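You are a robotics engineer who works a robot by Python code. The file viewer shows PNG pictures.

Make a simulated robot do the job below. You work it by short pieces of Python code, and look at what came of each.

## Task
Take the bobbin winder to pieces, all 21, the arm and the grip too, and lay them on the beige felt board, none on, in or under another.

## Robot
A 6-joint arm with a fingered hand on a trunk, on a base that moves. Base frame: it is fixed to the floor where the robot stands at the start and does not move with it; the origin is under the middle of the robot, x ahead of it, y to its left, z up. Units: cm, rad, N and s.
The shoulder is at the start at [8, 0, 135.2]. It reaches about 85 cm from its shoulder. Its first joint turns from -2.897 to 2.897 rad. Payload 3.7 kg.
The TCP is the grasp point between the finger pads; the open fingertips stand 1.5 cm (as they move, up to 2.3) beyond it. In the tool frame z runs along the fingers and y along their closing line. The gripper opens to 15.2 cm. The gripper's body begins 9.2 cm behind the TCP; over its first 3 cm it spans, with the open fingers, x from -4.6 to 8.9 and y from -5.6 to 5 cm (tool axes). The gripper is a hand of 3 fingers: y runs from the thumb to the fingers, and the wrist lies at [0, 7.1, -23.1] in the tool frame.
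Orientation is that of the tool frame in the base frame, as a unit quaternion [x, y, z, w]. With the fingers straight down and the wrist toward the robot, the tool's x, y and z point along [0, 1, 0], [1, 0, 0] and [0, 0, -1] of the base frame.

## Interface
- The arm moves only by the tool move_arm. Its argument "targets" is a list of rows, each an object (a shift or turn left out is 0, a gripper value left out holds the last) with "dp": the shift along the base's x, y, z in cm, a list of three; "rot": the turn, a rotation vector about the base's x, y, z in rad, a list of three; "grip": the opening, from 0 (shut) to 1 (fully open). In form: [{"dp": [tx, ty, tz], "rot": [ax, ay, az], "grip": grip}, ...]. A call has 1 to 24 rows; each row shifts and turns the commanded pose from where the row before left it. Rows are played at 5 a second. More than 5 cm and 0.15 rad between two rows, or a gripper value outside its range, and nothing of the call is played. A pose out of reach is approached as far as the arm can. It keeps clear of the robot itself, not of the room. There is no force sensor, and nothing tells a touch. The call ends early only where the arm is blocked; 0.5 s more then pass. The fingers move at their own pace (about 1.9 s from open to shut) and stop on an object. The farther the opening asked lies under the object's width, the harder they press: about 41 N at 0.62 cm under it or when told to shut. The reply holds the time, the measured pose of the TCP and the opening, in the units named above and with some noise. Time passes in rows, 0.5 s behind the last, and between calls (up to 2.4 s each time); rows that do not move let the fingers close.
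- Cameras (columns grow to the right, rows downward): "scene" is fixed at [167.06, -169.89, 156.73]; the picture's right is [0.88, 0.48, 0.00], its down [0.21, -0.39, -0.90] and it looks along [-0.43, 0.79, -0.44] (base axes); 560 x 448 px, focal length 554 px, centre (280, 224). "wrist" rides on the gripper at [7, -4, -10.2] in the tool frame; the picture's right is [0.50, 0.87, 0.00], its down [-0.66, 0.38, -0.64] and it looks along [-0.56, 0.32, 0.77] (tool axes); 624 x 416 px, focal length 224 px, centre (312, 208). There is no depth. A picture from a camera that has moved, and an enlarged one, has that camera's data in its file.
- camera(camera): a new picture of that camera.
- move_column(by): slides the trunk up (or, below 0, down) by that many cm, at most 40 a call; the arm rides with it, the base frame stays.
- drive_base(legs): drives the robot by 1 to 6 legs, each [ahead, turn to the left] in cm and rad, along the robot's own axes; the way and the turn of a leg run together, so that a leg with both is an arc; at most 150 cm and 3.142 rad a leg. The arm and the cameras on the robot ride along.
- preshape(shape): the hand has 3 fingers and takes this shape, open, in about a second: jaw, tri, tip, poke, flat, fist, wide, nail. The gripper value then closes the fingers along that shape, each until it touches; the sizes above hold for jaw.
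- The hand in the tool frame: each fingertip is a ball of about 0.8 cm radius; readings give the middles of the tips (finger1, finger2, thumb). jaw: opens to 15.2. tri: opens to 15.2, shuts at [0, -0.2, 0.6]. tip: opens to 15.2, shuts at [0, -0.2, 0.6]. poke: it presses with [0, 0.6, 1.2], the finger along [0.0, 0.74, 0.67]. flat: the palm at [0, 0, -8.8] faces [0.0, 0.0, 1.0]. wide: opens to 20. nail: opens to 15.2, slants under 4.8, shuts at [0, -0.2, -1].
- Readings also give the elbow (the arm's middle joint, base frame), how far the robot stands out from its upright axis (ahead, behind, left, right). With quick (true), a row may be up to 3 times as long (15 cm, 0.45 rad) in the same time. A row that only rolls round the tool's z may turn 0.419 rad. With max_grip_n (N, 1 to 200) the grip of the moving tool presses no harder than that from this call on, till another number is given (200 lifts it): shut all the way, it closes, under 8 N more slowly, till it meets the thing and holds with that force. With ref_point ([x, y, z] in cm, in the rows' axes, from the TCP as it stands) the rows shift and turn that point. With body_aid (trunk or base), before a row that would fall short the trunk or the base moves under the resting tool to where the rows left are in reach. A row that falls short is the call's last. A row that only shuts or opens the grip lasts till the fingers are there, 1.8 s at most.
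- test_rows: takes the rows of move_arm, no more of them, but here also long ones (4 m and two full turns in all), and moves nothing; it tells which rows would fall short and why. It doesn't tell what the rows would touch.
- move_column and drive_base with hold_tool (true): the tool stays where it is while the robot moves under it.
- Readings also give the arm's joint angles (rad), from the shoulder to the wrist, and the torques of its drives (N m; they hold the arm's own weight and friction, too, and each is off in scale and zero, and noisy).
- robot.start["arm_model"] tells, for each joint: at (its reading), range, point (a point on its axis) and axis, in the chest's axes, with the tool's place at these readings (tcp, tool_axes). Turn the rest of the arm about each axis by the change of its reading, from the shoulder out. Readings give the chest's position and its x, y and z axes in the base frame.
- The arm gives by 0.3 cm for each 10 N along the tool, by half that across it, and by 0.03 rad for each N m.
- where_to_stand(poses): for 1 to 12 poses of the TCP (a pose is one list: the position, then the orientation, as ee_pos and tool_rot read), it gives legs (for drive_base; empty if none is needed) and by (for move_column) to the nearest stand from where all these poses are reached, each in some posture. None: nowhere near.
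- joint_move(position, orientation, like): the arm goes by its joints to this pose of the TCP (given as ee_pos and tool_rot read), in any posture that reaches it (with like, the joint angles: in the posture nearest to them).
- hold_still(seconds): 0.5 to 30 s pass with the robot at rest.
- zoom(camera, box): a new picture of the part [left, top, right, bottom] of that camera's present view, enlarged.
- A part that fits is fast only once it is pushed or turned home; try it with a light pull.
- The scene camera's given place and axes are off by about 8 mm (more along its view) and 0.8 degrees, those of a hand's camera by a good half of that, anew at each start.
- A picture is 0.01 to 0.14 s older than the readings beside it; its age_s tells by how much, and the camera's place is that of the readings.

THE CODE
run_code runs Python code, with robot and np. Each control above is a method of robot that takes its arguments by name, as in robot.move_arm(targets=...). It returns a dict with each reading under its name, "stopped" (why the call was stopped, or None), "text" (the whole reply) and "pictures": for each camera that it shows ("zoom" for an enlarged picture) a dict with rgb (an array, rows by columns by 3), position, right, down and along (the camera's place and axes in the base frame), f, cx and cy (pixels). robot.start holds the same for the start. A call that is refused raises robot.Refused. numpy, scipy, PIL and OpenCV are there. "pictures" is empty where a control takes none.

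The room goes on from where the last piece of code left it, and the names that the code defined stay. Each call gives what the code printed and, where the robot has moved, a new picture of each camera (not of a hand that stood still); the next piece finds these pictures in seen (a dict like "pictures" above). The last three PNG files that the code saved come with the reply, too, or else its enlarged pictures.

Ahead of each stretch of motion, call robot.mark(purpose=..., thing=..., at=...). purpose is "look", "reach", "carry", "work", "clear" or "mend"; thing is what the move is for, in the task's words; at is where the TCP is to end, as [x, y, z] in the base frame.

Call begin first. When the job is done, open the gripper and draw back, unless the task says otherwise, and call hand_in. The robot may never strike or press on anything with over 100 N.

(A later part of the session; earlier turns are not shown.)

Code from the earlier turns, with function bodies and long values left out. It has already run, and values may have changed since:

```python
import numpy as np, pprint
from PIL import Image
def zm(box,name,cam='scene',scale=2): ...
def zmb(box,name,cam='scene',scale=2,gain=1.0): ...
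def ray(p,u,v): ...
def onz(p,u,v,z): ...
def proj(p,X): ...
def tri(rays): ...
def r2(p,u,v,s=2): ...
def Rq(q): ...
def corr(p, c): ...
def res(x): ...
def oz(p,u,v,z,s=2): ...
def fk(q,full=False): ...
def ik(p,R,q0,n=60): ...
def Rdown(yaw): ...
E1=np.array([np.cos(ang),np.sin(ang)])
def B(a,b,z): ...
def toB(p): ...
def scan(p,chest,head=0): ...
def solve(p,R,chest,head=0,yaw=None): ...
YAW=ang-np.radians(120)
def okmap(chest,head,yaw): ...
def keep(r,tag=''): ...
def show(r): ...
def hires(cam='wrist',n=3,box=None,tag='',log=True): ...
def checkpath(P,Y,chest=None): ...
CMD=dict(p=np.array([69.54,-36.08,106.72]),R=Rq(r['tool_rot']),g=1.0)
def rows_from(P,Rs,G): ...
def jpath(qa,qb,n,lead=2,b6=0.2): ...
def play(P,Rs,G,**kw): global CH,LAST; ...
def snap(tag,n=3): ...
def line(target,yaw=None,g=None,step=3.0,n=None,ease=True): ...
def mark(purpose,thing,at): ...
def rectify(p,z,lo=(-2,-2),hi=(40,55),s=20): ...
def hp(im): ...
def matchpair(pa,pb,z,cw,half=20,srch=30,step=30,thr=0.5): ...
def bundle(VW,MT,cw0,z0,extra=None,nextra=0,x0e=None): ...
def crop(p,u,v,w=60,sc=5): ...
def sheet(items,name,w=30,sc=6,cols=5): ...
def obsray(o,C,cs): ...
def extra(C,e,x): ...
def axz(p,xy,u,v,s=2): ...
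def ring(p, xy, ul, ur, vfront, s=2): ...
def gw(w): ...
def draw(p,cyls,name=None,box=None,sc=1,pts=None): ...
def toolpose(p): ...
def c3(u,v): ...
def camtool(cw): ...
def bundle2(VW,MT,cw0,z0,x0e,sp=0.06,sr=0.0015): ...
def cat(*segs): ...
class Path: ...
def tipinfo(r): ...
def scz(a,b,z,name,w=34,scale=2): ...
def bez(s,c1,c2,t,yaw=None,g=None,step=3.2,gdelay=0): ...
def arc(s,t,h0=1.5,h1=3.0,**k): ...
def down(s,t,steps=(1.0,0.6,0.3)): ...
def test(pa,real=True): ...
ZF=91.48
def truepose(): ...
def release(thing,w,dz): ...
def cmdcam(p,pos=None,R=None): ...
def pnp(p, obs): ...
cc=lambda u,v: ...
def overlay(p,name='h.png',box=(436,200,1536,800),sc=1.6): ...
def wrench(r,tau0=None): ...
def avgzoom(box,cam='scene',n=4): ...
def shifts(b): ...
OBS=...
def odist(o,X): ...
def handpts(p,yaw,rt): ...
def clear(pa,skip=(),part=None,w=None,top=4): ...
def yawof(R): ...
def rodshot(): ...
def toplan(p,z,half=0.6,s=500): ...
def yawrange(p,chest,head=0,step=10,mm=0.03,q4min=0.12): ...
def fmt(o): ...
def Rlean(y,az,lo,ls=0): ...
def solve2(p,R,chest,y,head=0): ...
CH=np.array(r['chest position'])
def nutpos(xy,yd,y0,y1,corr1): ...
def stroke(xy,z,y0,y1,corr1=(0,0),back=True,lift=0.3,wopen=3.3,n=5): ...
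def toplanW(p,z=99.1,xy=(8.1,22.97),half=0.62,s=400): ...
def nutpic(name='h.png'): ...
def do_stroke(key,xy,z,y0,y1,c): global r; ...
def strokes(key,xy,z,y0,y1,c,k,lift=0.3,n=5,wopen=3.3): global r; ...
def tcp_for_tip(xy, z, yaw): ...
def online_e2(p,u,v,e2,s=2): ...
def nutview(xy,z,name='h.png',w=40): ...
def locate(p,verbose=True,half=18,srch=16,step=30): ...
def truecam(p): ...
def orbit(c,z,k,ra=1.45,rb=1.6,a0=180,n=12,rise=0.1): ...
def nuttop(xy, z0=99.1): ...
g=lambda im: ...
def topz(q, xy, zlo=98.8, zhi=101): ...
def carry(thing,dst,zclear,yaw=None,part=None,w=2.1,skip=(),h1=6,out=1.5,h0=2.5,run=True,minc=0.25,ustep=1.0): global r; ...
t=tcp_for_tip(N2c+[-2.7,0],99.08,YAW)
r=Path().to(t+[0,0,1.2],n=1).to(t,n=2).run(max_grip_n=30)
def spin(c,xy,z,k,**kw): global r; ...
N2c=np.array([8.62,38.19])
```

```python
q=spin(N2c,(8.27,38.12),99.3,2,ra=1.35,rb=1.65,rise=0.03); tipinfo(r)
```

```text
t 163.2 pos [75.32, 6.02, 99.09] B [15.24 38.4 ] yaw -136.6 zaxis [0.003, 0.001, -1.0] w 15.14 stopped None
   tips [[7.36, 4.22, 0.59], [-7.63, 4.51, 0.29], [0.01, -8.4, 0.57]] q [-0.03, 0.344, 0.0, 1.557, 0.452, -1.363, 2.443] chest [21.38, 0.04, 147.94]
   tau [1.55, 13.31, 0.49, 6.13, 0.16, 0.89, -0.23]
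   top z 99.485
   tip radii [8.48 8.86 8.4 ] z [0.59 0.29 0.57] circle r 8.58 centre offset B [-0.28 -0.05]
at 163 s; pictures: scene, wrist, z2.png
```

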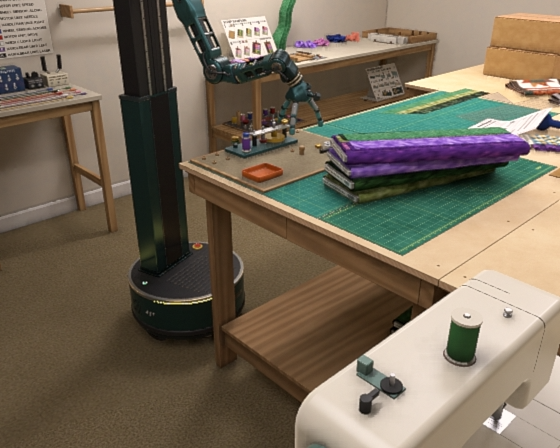

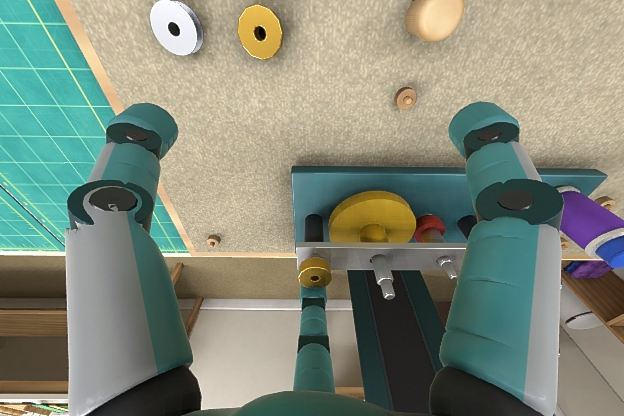

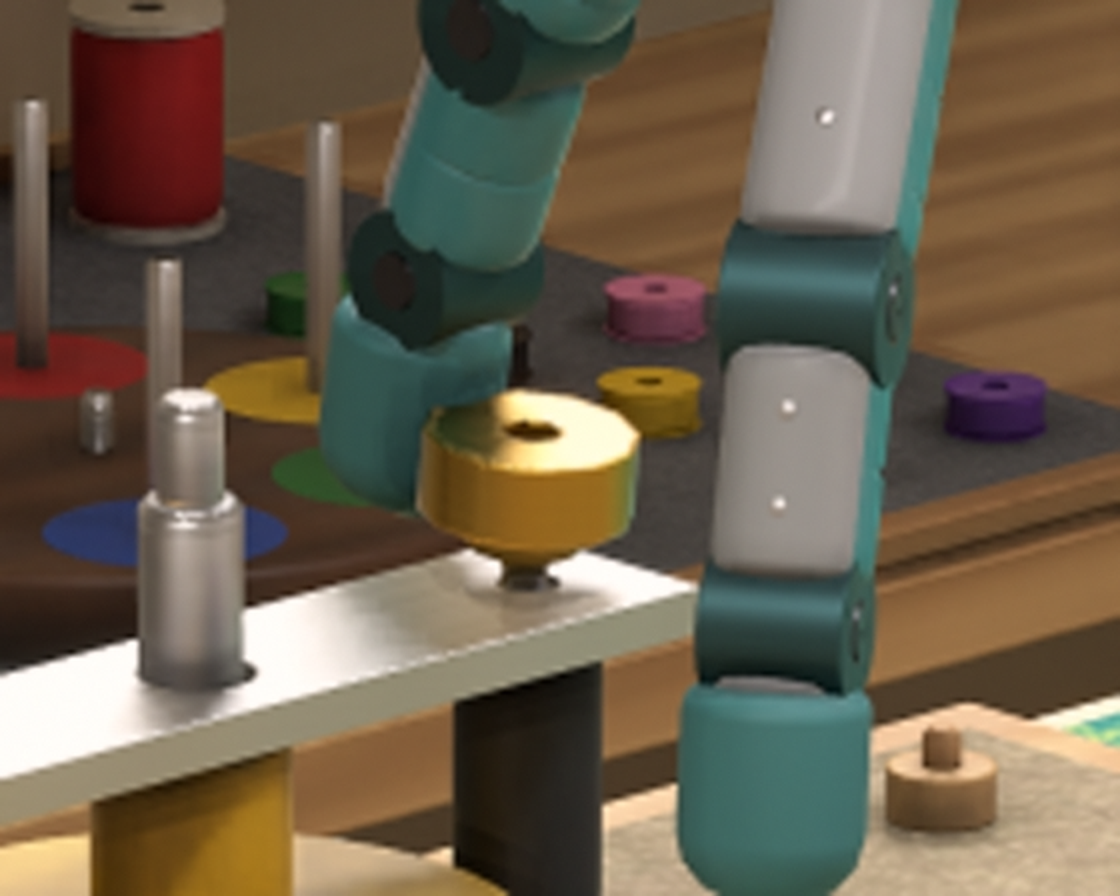

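```python
def hover_fix(tag,t,model=None,box=(636,400,1236,800),sc=2):
    p=snap(tag); x=locate(p)
    if model: draw(truecam(p),model,'h.png',box=box,sc=sc,pts=p['tips']@p.get('trueR',p['cmdR']).T+p.get('true',p['cmd']))
    return t-(x[:3] if x is not None else 0),p
t=B(8.33,38.12,99.6)
pa=Path().to(CMD['p']+np.r_[-1.5*E1,0.3],n=1).to(CMD['p']+np.r_[-1.8*E1,2.3],n=1)
pa.to(t+[0,0,2.2],g=gw(3.7),n=7).to(t+[0,0,2.0],n=1)
mark('reach','brass nut',t); r=pa.run(max_grip_n=8); show(r)
t2,p=hover_fix('v11',t,[(8.32,38.12,99.55,1.3),(8.23,32.64,101.0,0.35)])
r=Path().down(t2,(1.0,0.6,0.4)).grip(0).run(max_grip_n=8); show(r); tipinfo(r); tau_a=np.array(r['joint torques'])
mark('work','brass nut',t2+[0,0,0.6]); r=Path().up(0.6,n=2).run(); show(r); tipinfo(r); print(wrench(r,tau_a))
Sz=scz(8.3,38,99.5,'z2.png',w=36)
```

```text
t 165.7 pos [68.44, 7.91, 101.33] B [ 8.11 38.24] yaw -136.5 zaxis [0.004, -0.002, -1.0] w 4.04 stopped None
   tips [[2.27, 1.3, 0.57], [-2.2, 1.26, 0.6], [0.01, -3.01, 0.55]] q [-0.091, 0.175, 0.0, 1.902, 0.41, -1.497, 2.566] chest [21.7, -0.02, 147.82]
   tau [0.94, 8.75, 0.56, 5.28, 0.38, 0.35, 0.08]
   locate v11 n 205 shift B [ 0.08 -0.02 -0.18] rot [-0.05 -0.04 -0.05] rms 0.13
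t 168.1 pos [68.59, 7.96, 99.58] B [ 8.24 38.33] yaw -136.5 zaxis [0.004, -0.002, -1.0] w 1.93 stopped None
   tips [[1.67, 0.93, 0.53], [-1.74, 0.96, 0.56], [-0.03, -1.75, 0.61]] q [-0.091, 0.157, 0.0, 1.852, 0.414, -1.435, 2.539] chest [21.68, 0.0, 147.81]
   tau [0.86, 8.03, 0.51, 5.8, 0.39, 0.42, 0.03]
   tip radii [1.91 1.99 1.75] z [0.53 0.56 0.61] circle r 1.89 centre offset B [-0.1 -0.1]
t 169.0 pos [68.45, 7.83, 99.99] B [ 8.14 38.16] yaw -136.5 zaxis [0.004, -0.002, -1.0] w 1.96 stopped None
   tips [[1.5, 0.88, 0.63], [-1.74, 0.96, 0.56], [-0.03, -1.75, 0.61]] q [-0.089, 0.159, 0.0, 1.869, 0.414, -1.454, 2.545] chest [21.69, 0.0, 147.82]
   tau [1.02, 7.6, 0.39, 5.9, 0.14, 0.15, 0.07]
   tip radii [1.74 1.99 1.75] z [0.63 0.56 0.61] circle r 1.83 centre offset B [-0.16  0.01]
[-1.48 -0.91  0.88]
at 169 s; pictures: scene, wrist, h.png, z2.png
```

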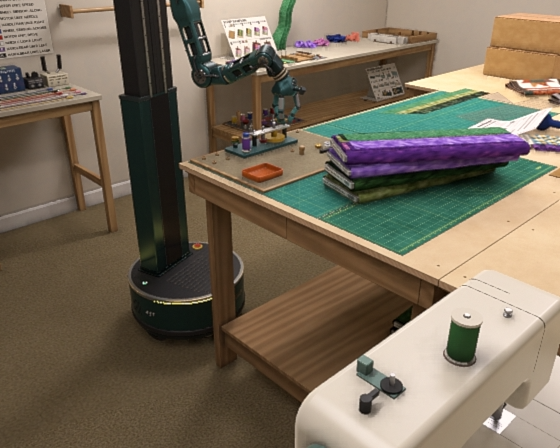

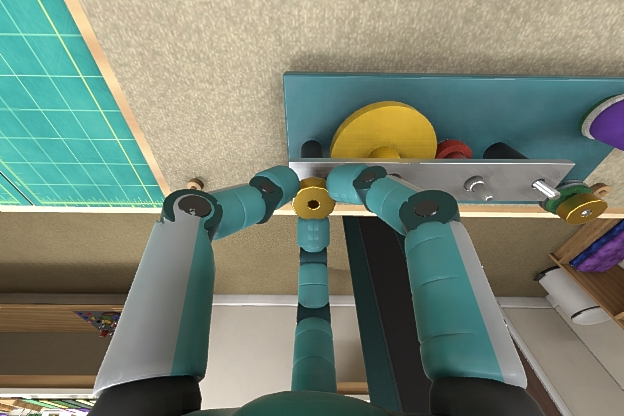

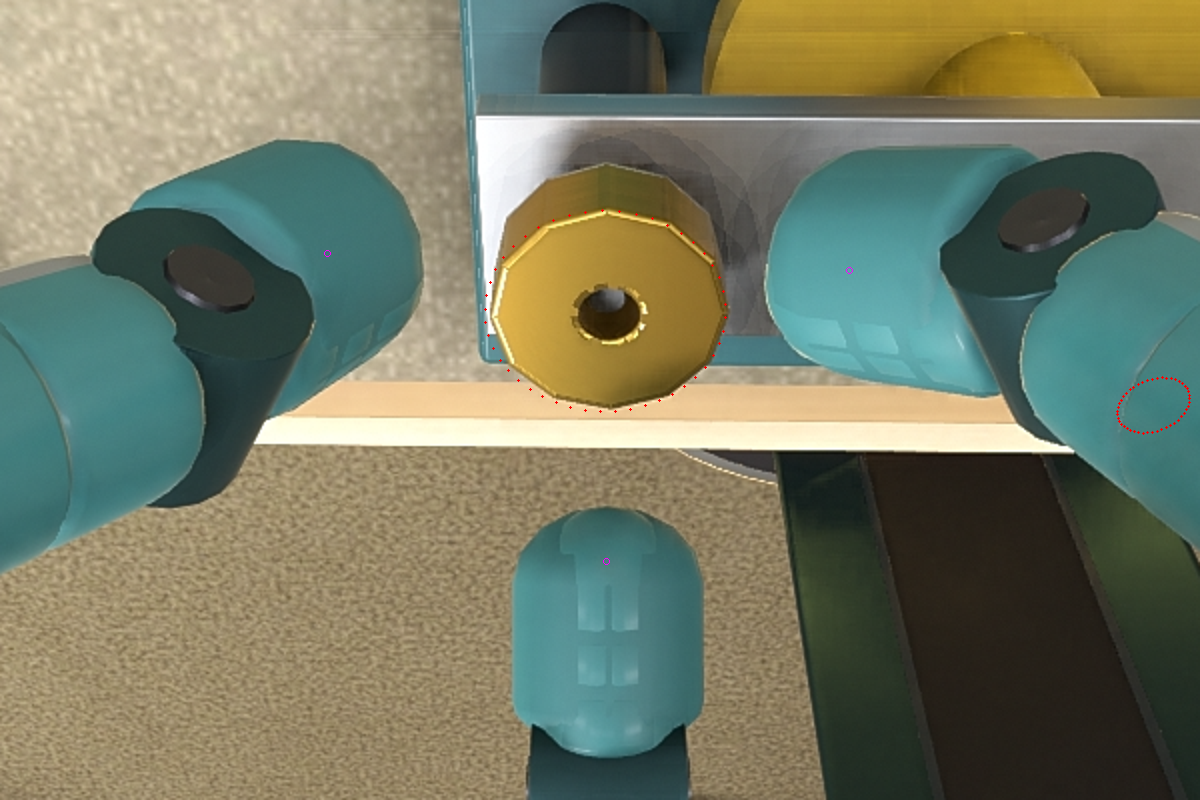

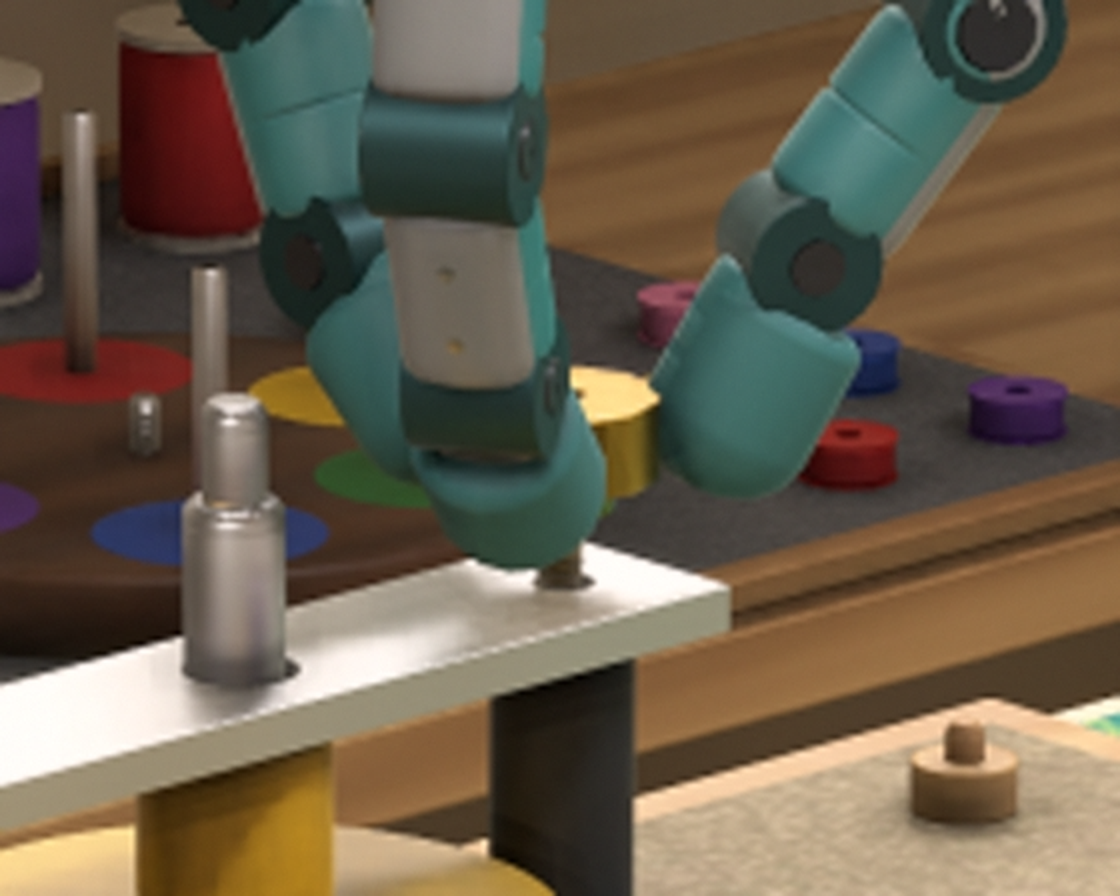

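```python
del OBS['n2']
dst=B(23.0,36.7,ZF+1.6)
ok=carry('brass nut',dst,101.5,yaw=np.radians(-136.6),part=[(0,0,1.3,1.2),(0,0,0.72,1.6)],skip=('rod2','bridge'))
if ok:
    scz(23,36.7,92.5,'z1.png',w=34); p=snap('v12'); locate(p)
```

```text
min margin 0.43 rows 11
   clearance [('grip', (0.12, 10)), ('n1p', (0.47, 10)), ('arm', (1.48, 10)), ('p2', (1.68, 0))]
    every row is in reach
NOT RUN
at 169 s; pictures: scene, wrist
```

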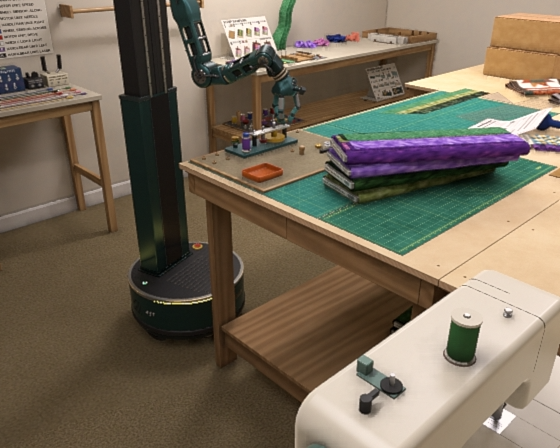

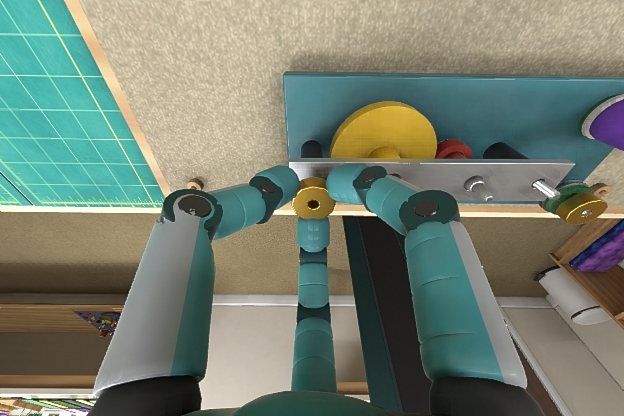

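```python
dst=B(18.3,47.6,ZF+1.6)
ok=carry('brass nut',dst,101.5,yaw=np.radians(-136.6),part=[(0,0,1.3,1.2),(0,0,0.72,1.6)],skip=('rod2','bridge'),w=3.4,h1=5)
if ok:
    scz(18.3,47.6,92.5,'z1.png',w=34); p=snap('v12'); locate(p)
```

```text
min margin 0.42 rows 11
   clearance [('bobbin', (1.49, 10)), ('frame', (1.51, 10)), ('wheel', (1.58, 0)), ('p2', (1.68, 0))]
    every row is in reach
t 171.7 pos [80.91, 14.14, 93.0] B [18.28 47.78] yaw -136.5 zaxis [0.004, -0.002, -1.0] w 1.9 stopped None
   tips [[1.5, 0.88, 0.63], [-1.6, 1.02, 0.58], [0.07, -1.71, 0.74]] q [-0.199, 0.555, 0.0, 0.972, 0.431, -0.953, 2.433] chest [21.68, 0.0, 147.82]
   tau [0.67, 13.31, 0.59, 6.06, 0.35, 0.37, 0.03]
   tip radii [1.74 1.9  1.71] z [0.63 0.58 0.74] circle r 1.79 centre offset B [-0.11 -0.01]
   locate v12 n 109 shift B [ 0.02 -0.1  -0.04] rot [-0.03 -0.02 -0.07] rms 0.11
at 172 s; pictures: scene, wrist, z1.png
```

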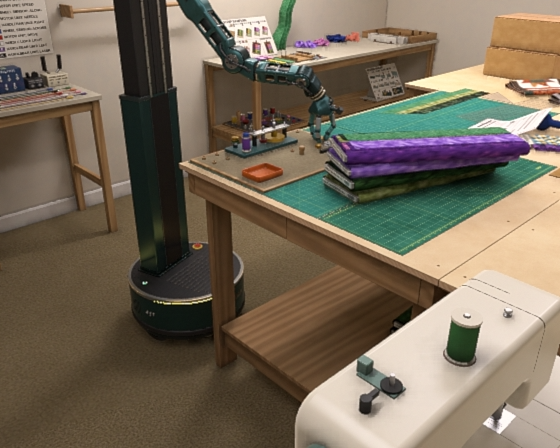

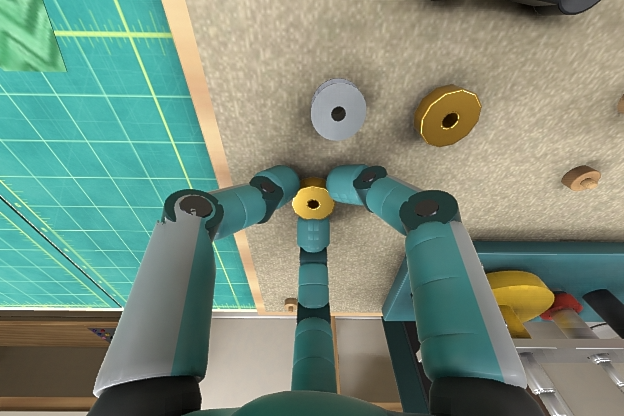

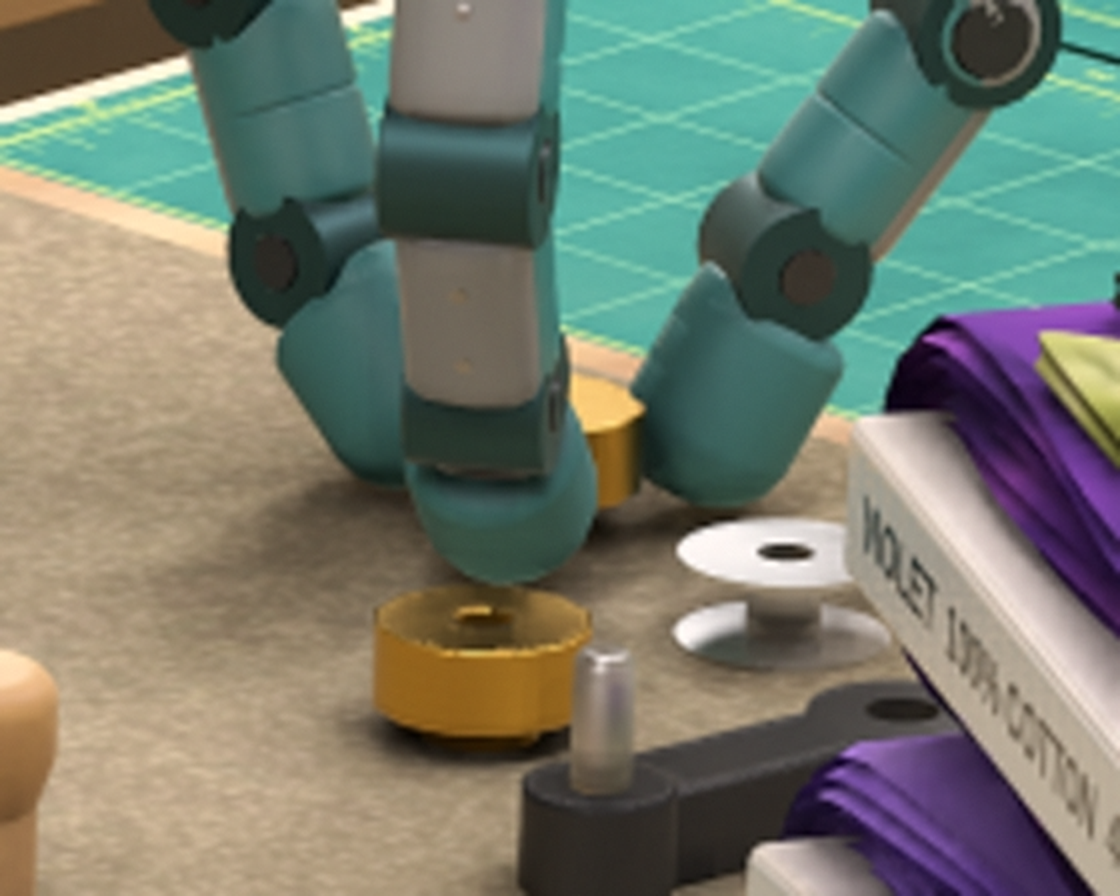

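```python
r=release('brass nut',3.5,2.3); OBS['n2p']=[('c',18.3,47.55,1.3,92.9)]
t=B(9.55,30.25,97.88)
pa=Path(); pa.bez(pa.p+[0,0,6],t+np.r_[E1*4,10],t+[0,0,4.8],yaw=YAW,g=gw(6.2),gdelay=1)
test(pa); c=clear(pa)
mark('reach','bridge',t); r=pa.run(); show(r)
t2,p=hover_fix('v13',t,[(8.10,22.95,99.13,0.2),(8.21,27.26,99.4,0.2),(8.23,32.64,101.0,0.35),(8.32,38.12,99.13,0.2)],box=(436,250,1536,800),sc=1.6)
cT=truecam(p)
```

```text
margins [0.49, 0.48, 0.48, 0.49, 0.44, 0.37, 0.34, 0.36]
every row is in reach
   clearance [('n2p', (1.47, 0)), ('wheel', (1.9, 6)), ('bobbin', (2.39, 0)), ('frame', (2.97, 0))]
t 175.5 pos [67.63, 0.01, 102.13] B [ 9.59 30.44] yaw -136.4 zaxis [0.004, 0.0, -1.0] w 6.15 stopped None
   tips [[3.28, 1.84, 0.55], [-3.3, 1.91, 0.58], [0.03, -3.81, 0.63]] q [0.145, 0.161, 0.0, 1.953, 0.531, -1.621, 2.4] chest [21.64, 0.01, 147.9]
   tau [0.49, 7.9, 0.16, 5.27, 0.34, 0.42, 0.04]
   locate v13 n 266 shift B [ 0.12  0.04 -0.4 ] rot [ 0.01 -0.2  -0.05] rms 0.12
at 175 s; pictures: scene, wrist, h.png
```

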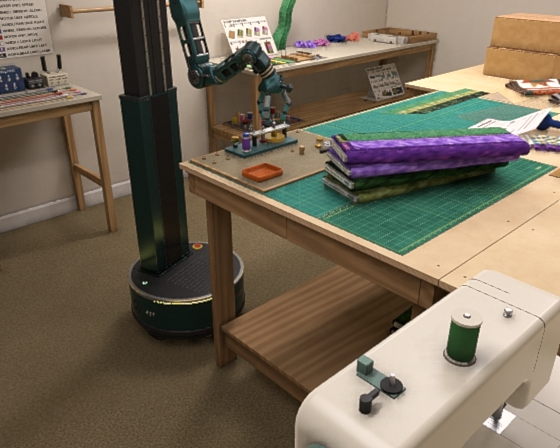

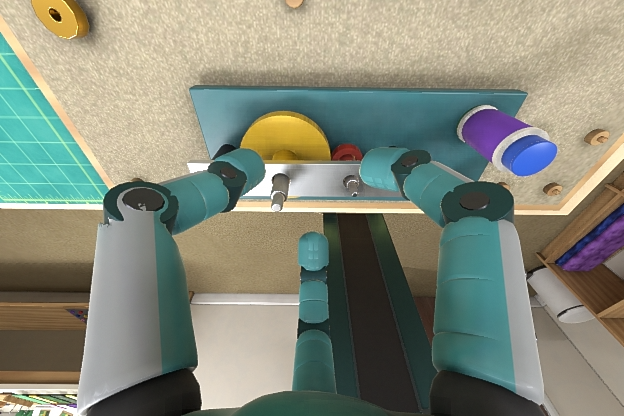

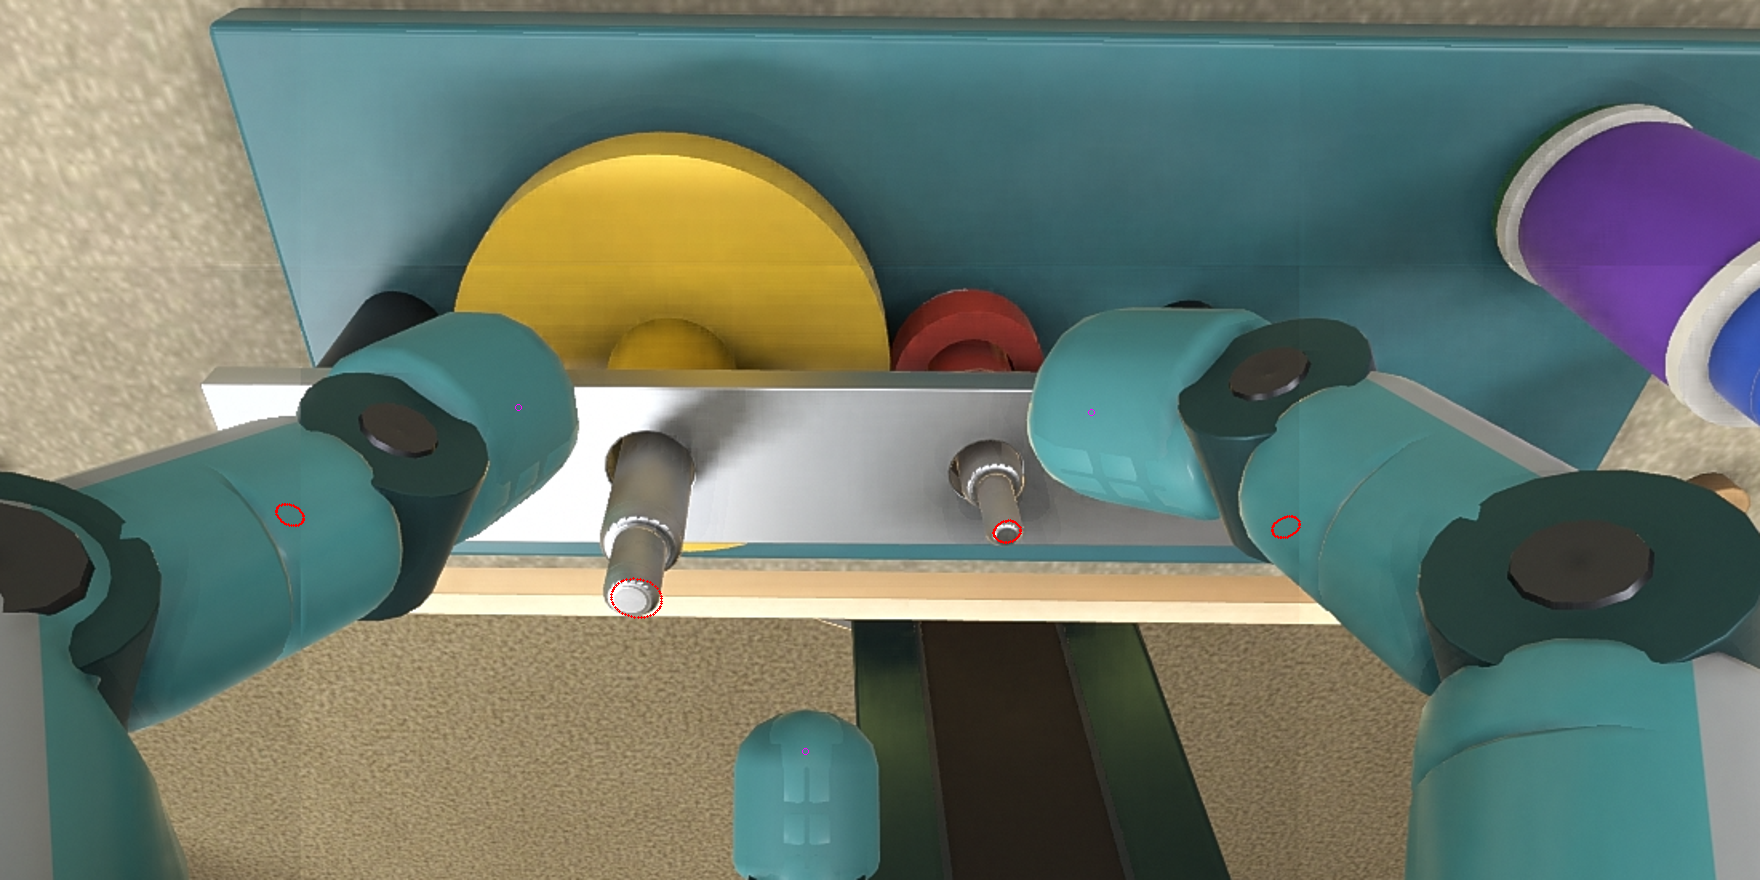

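```python
def final(t,t2,tag,grip=True,N=8,pre=0.5):
    global r
    r=Path().to(t2+[0,0,pre+0.7],step=1.8).to(t2+[0,0,pre],n=1).run()
    p=snap(tag); x=locate(p)
    t3=t-x[:3] if x is not None else t2
    pa=Path().to(t3,n=2)
    if grip: pa.grip(0)
    r=pa.run(max_grip_n=N); show(r); tipinfo(r); return t3
t3=final(t,t2,'v14',N=10)
scz(8.3,30.3,97.5,'z1.png',w=44); zm([208,130,416,269],'z2.png',cam='wrist')
```

```text
locate v14 n 211 shift B [ 0.23  0.06 -0.19] rot [-0.01  0.04 -0.07] rms 0.16
t 179.2 pos [67.58, 0.04, 97.82] B [ 9.54 30.45] yaw -136.4 zaxis [0.002, -0.001, -1.0] w 1.99 stopped None
   tips [[1.24, 0.7, 0.77], [-3.12, 1.8, 0.56], [-0.06, -1.35, 0.66]] q [0.147, 0.117, 0.0, 1.838, 0.532, -1.487, 2.32] chest [21.61, -0.22, 147.83]
   tau [0.57, 7.17, 0.35, 5.14, 0.5, 0.13, 0.14]
   tip radii [1.42 3.6  1.35] z [0.77 0.56 0.66] circle r 2.31 centre offset B [-1.29 -0.1 ]
at 179 s; pictures: scene, wrist, z1.png, z2.png
```

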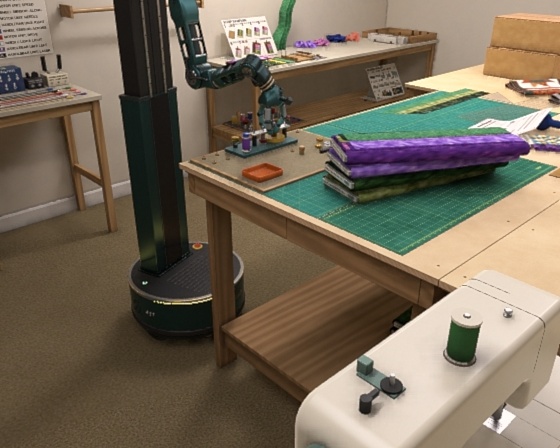

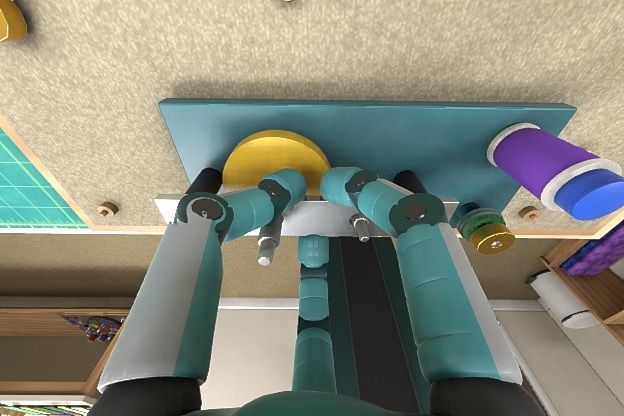

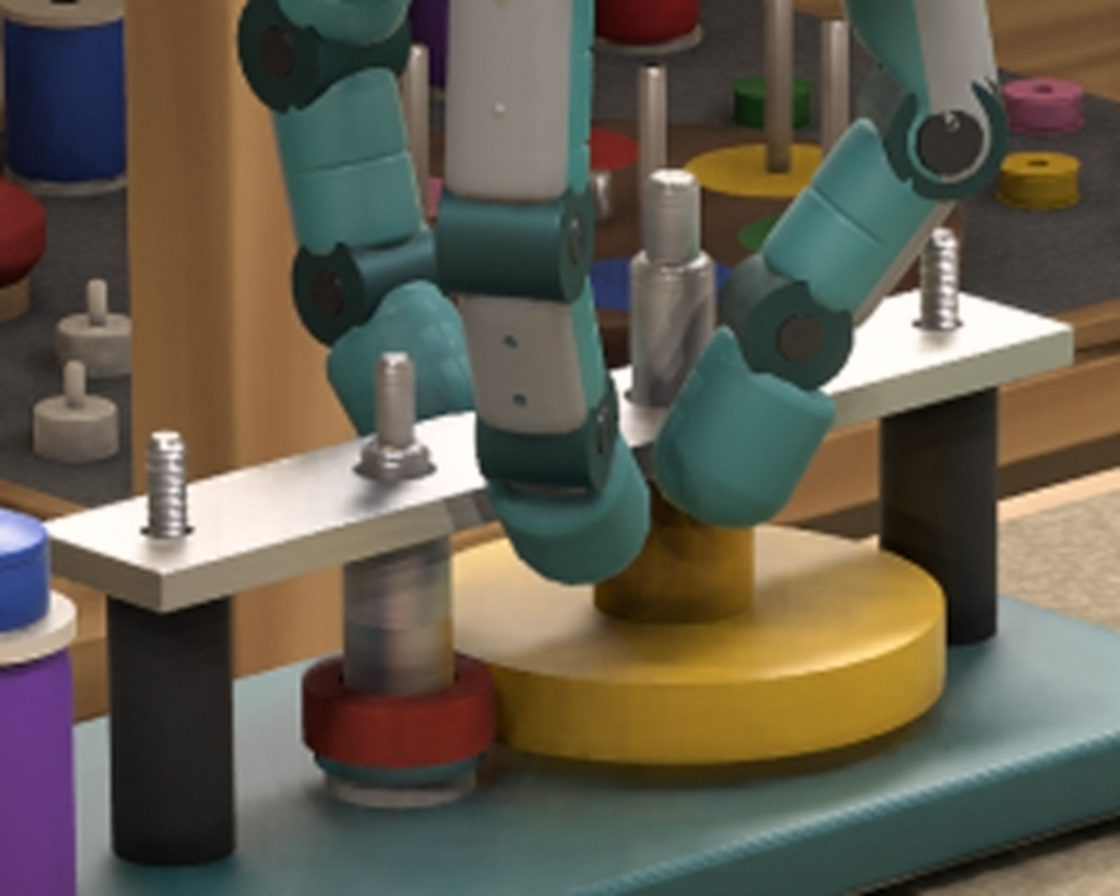

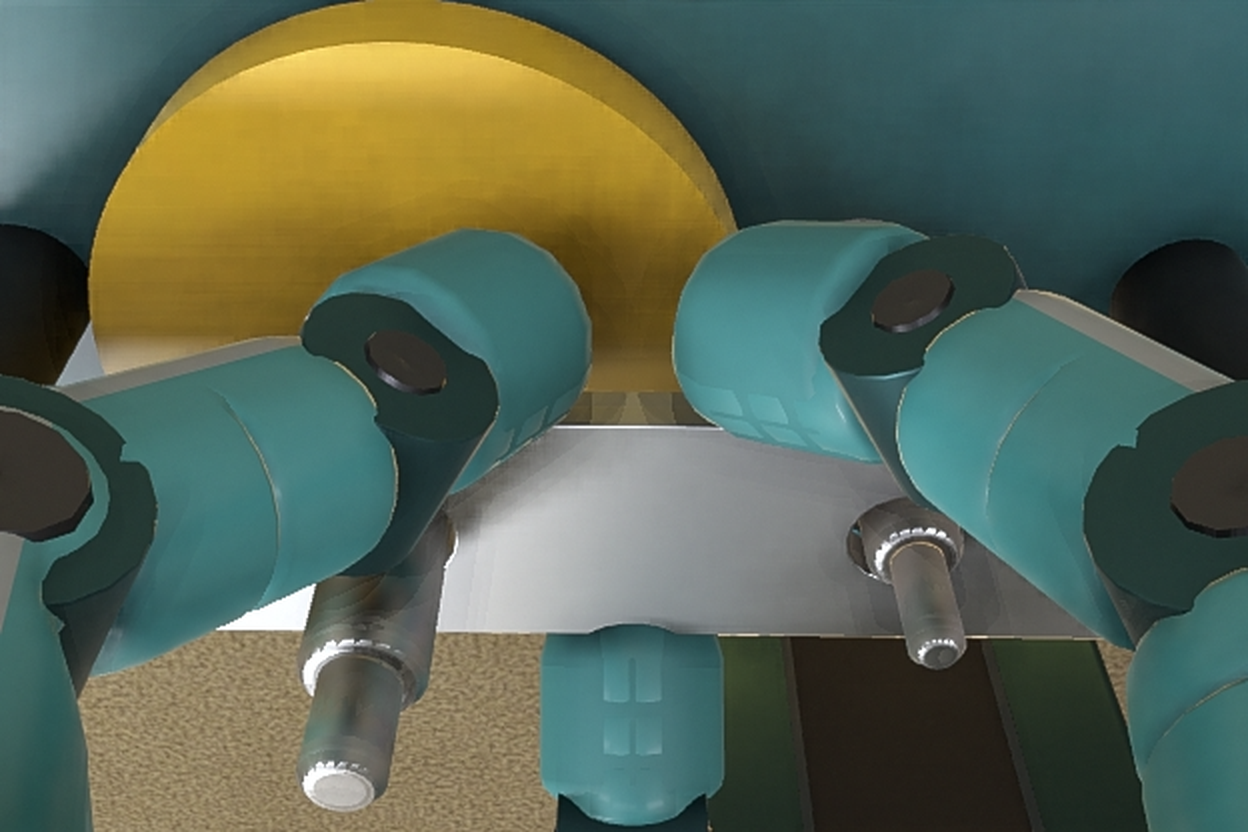

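```python
tau_a=np.array(r['joint torques'])
mark('work','bridge',CMD['p']+[0,0,1.6]); r=Path().up(1.6,n=5).run(); show(r); tipinfo(r); print(wrench(r,tau_a))
scz(8.3,30.3,98,'z1.png',w=48); zm([156,110,468,318],'z2.png',cam='wrist')
```

```text
t 180.7 pos [67.3, -0.0, 99.27] B [ 9.28 30.33] yaw -136.4 zaxis [0.002, -0.001, -1.0] w 0.95 stopped None
   tips [[0.59, 0.35, 0.52], [-1.47, 0.85, 0.13], [0.06, -0.29, 0.38]] q [0.148, 0.126, 0.0, 1.881, 0.532, -1.536, 2.346] chest [21.63, -0.01, 147.74]
   tau [0.9, 8.36, 0.41, 5.27, 0.43, 0.37, 0.05]
   tip radii [0.69 1.7  0.3 ] z [0.52 0.13 0.38] circle r 1.06 centre offset B [-0.7  -0.35]
[ 1.98 -0.75  0.04]
at 181 s; pictures: scene, wrist, z1.png, z2.png
```

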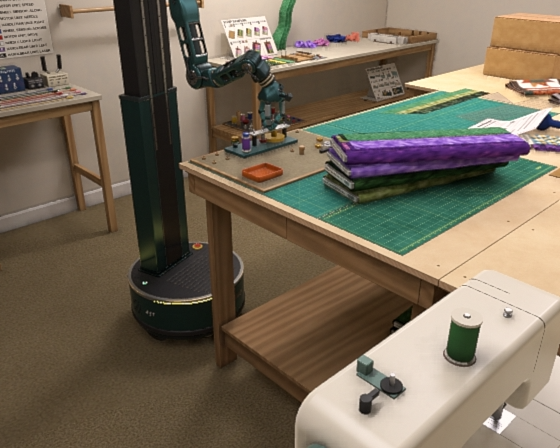

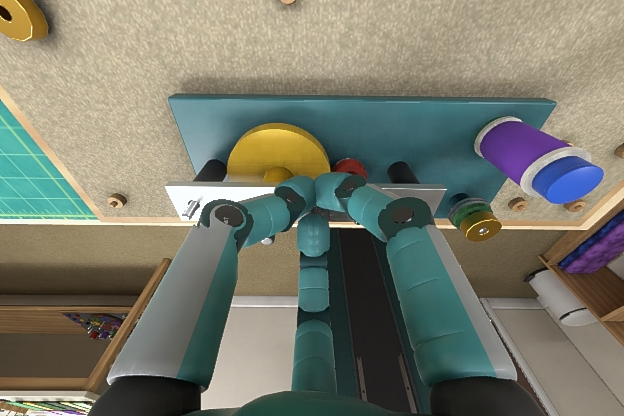

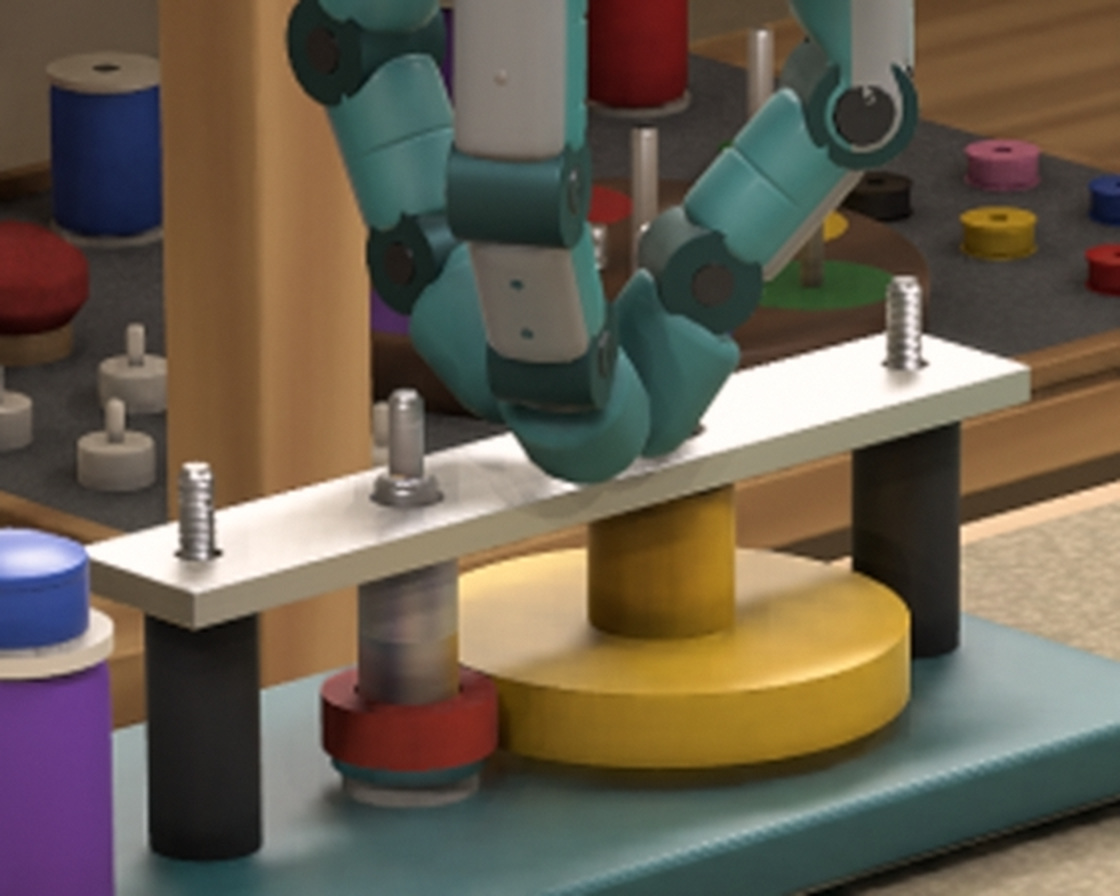

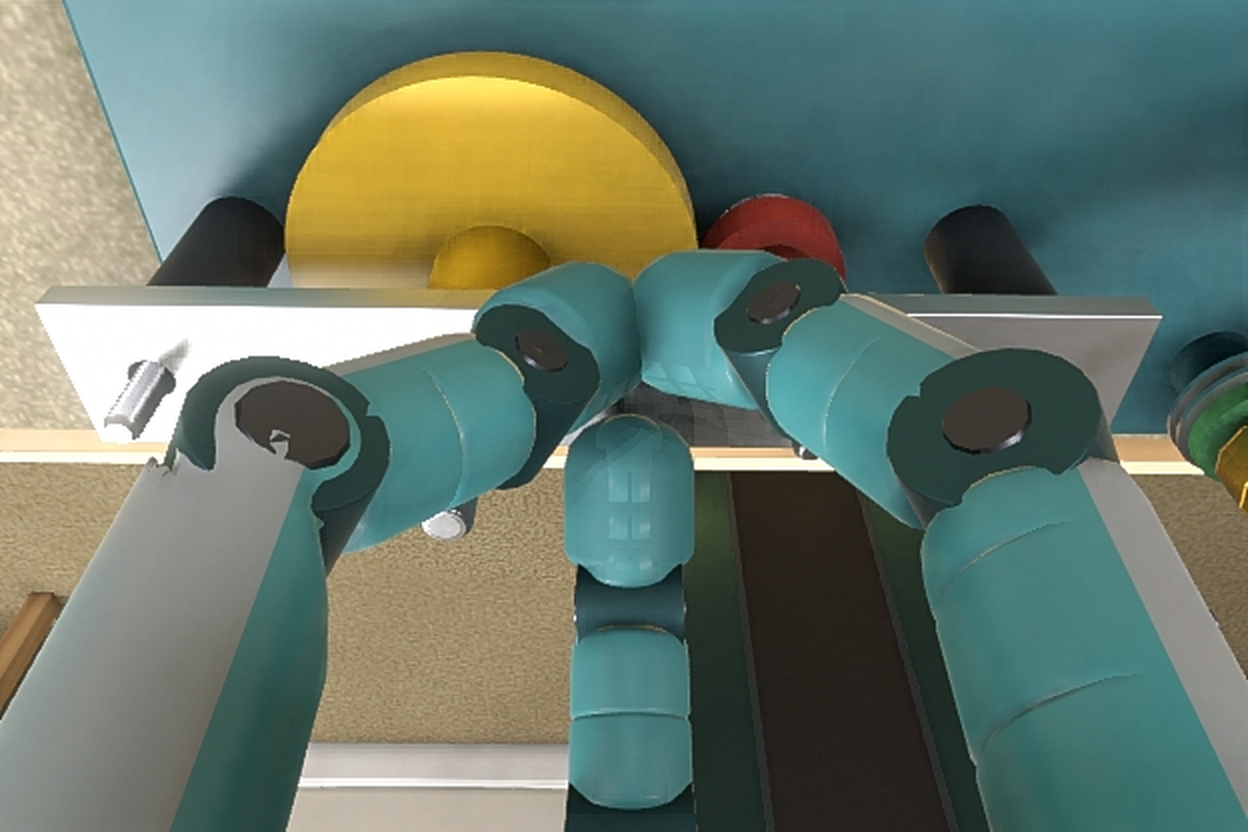

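```python
import inspect
print(CMD, toB(CMD['p']), CH, YAW)
print(OBS)
```

```text
{'p': array([67.3 , -0.15, 99.67]), 'R': array([[ 0.69, -0.73,  0.  ],
       [-0.73, -0.69,  0.  ],
       [ 0.  ,  0.  , -1.  ]]), 'g': 0} [ 9.32 30.19] [ 21.63  -0.01 147.74] -2.3845422059011776
{'base': [('b', 2.7, 13.7, 13.3, 40.05, 93.05)], 'tray': [('b', 24.2, 33, 2.5, 13.9, 93.6)], 'rails': [('b', 33.2, 39, 36, 37.1, 92.5), ('b', 33.2, 39, 47.9, 49, 92.5)], 'frame': [('b', -0.3, 38, -0.3, 1.1, 91.7), ('b', -0.3, 1.1, 0, 53, 91.7), ('b', 0, 38, 52.1, 53.5, 91.7)], 'pegs': [('c', np.float64(3.355070621738351), np.float64(3.5582928066186748), 0.75, 92.1), ('c', np.float64(9.331399156823284), np.float64(3.4047052893703276), 0.75, 92.1), ('c', np.float64(3.4496428234519105), np.float64(9.33195458291902), 0.75, 92.1), ('c', np.float64(9.424567234607318), np.float64(9.289376187801855), 0.75, 92.1), ('c', np.float64(19.177119483553252), np.float64(31.598696040036952), 0.75, 92.1), ('c', np.float64(4.024235585292592), np.float64(49.757179517957915), 0.75, 92.1), ('c', np.float64(3.355070621738351), np.float64(3.5582928066186748), 0.25, 92.62), ('c', np.float64(9.331399156823284), np.float64(3.4047052893703276), 0.25, 92.62), ('c', np.float64(3.4496428234519105), np.float64(9.33195458291902), 0.25, 92.62), ('c', np.float64(9.424567234607318), np.float64(9.289376187801855), 0.25, 92.62), ('c', np.float64(19.177119483553252), np.float64(31.598696040036952), 0.25, 92.62), ('c', np.float64(4.024235585292592), np.float64(49.757179517957915), 0.25, 92.62)], 'bridge': [('b', 6.85, 9.6, 21.6, 39.5, 97.73)], 'rod1': [('c', 8.1, 22.95, 0.3, 99.13)], 'rod2': [('c', 8.32, 38.12, 0.3, 99.13)], 'p1': [('c', 8.1, 22.95, 0.9, 97.1)], 'p2': [('c', 8.32, 38.12, 0.9, 97.1)], 'spindle': [('c', 8.21, 27.26, 0.3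, 99.4), ('c', 8.21, 27.26, 0.55, 98.1), ('c', 8.21, 27.26, 0.8, 97.0), ('c', 8.21, 27.26, 1.27, 93.75)], 'tyre': [('c', 8.21, 27.26, 1.4, 94.65)], 'wheel': [('c', 8.23, 32.64, 0.4, 101.03), ('c', 8.23, 32.64, 0.6, 99.85), ('c', 8.23, 32.64, 1.2, 97.0), ('c', 8.23, 32.64, 4.0, 94.65)], 'cap': [('c', 11.15, 16.55, 1.2, 99.9)], 'spool': [('c', 11.15, 16.55, 1.55, 98.65)], 'pin': [('c', 11.15, 16.55, 0.3, 99.5)], 'felt1': [('c', 11.15, 16.55, 1.45, 93.45)], 'tn': [('c', 4.94, 16.6, 1.3, 97.02)], 'felt2': [('c', 4.94, 16.6, 1.45, 95.65)], 'discs': [('c', 4.94, 16.6, 1.6, 95.2)], 'post': [('c', 4.94, 16.6, 0.9, 94.6), ('c', 4.94, 16.6, 0.3, 97.05)], 'grip': [('c', 23.6, 31.75, 1.1, 94.8)], 'arm': [('c', 27.5, 38.2, 0.9, 92.7), ('c', 27.5, 38.2, 0.3, 94.4), ('b', 26.8, 28.6, 38, 42.6, 92.7), ('c', 27.9, 42.6, 1.1, 92.7)], 'bobbin': [('c', 23.2, 46.5, 1.3, 92.7)], 'n1p': [('c', 23.0, 41.3, 1.3, 92.9)], 'n2p': [('c', 18.3, 47.55, 1.3, 92.9)]}
at 181 s; pictures: none, as the robot has not moved
```

```python
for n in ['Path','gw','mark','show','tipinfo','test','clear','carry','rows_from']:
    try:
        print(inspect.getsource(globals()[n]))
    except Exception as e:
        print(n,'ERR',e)
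z=scz(8.2,30,97,'z1.png',w=70)
p=snap('cur')
Image.fromarray(p['rgb']).save('w.png'); print(p['rgb'].shape)
```

```text
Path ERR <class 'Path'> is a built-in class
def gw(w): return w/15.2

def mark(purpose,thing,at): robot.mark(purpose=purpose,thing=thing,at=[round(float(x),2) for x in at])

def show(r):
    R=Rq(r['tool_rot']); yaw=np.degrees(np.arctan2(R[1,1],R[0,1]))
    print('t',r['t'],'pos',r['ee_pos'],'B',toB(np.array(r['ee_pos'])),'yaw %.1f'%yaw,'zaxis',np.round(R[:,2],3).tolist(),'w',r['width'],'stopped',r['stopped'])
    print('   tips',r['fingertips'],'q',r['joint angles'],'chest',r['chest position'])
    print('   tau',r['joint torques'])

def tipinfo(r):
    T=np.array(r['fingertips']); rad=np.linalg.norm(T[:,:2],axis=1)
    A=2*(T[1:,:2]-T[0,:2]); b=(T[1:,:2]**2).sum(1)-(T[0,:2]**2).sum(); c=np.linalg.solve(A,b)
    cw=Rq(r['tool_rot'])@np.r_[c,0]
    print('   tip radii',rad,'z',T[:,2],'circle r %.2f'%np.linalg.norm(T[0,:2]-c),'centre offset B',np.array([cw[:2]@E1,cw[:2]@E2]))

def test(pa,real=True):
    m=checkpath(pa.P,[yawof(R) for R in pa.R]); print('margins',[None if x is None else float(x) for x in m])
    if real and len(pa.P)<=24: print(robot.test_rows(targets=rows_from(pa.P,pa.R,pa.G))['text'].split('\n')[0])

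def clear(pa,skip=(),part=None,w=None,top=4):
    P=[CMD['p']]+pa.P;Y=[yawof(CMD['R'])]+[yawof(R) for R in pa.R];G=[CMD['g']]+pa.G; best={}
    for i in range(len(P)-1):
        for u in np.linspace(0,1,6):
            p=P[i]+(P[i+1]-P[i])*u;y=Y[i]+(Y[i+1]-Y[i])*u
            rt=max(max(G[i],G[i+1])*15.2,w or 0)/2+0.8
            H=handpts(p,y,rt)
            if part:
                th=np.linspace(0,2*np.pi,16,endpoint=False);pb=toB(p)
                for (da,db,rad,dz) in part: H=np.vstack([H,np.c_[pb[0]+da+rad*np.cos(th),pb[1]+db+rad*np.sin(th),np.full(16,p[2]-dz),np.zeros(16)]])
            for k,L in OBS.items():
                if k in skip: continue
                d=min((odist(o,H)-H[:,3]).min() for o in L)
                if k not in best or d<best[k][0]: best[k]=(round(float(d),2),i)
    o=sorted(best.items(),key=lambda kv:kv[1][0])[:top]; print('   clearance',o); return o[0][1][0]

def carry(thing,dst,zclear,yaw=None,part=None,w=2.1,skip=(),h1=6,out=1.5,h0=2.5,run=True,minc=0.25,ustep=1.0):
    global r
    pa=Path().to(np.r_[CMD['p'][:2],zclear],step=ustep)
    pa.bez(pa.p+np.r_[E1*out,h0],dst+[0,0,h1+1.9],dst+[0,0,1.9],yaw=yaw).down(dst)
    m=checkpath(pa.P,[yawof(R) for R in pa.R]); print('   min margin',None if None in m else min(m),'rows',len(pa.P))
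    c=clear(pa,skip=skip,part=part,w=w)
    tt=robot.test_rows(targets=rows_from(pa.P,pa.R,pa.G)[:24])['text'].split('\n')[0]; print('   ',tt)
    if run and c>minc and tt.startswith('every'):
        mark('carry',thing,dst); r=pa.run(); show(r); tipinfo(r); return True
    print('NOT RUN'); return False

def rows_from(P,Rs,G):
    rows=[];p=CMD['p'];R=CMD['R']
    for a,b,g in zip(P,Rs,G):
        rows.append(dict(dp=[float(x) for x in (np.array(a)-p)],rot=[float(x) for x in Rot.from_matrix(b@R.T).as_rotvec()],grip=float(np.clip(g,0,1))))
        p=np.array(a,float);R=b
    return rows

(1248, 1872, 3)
at 181 s; pictures: z1.png, w.png
```

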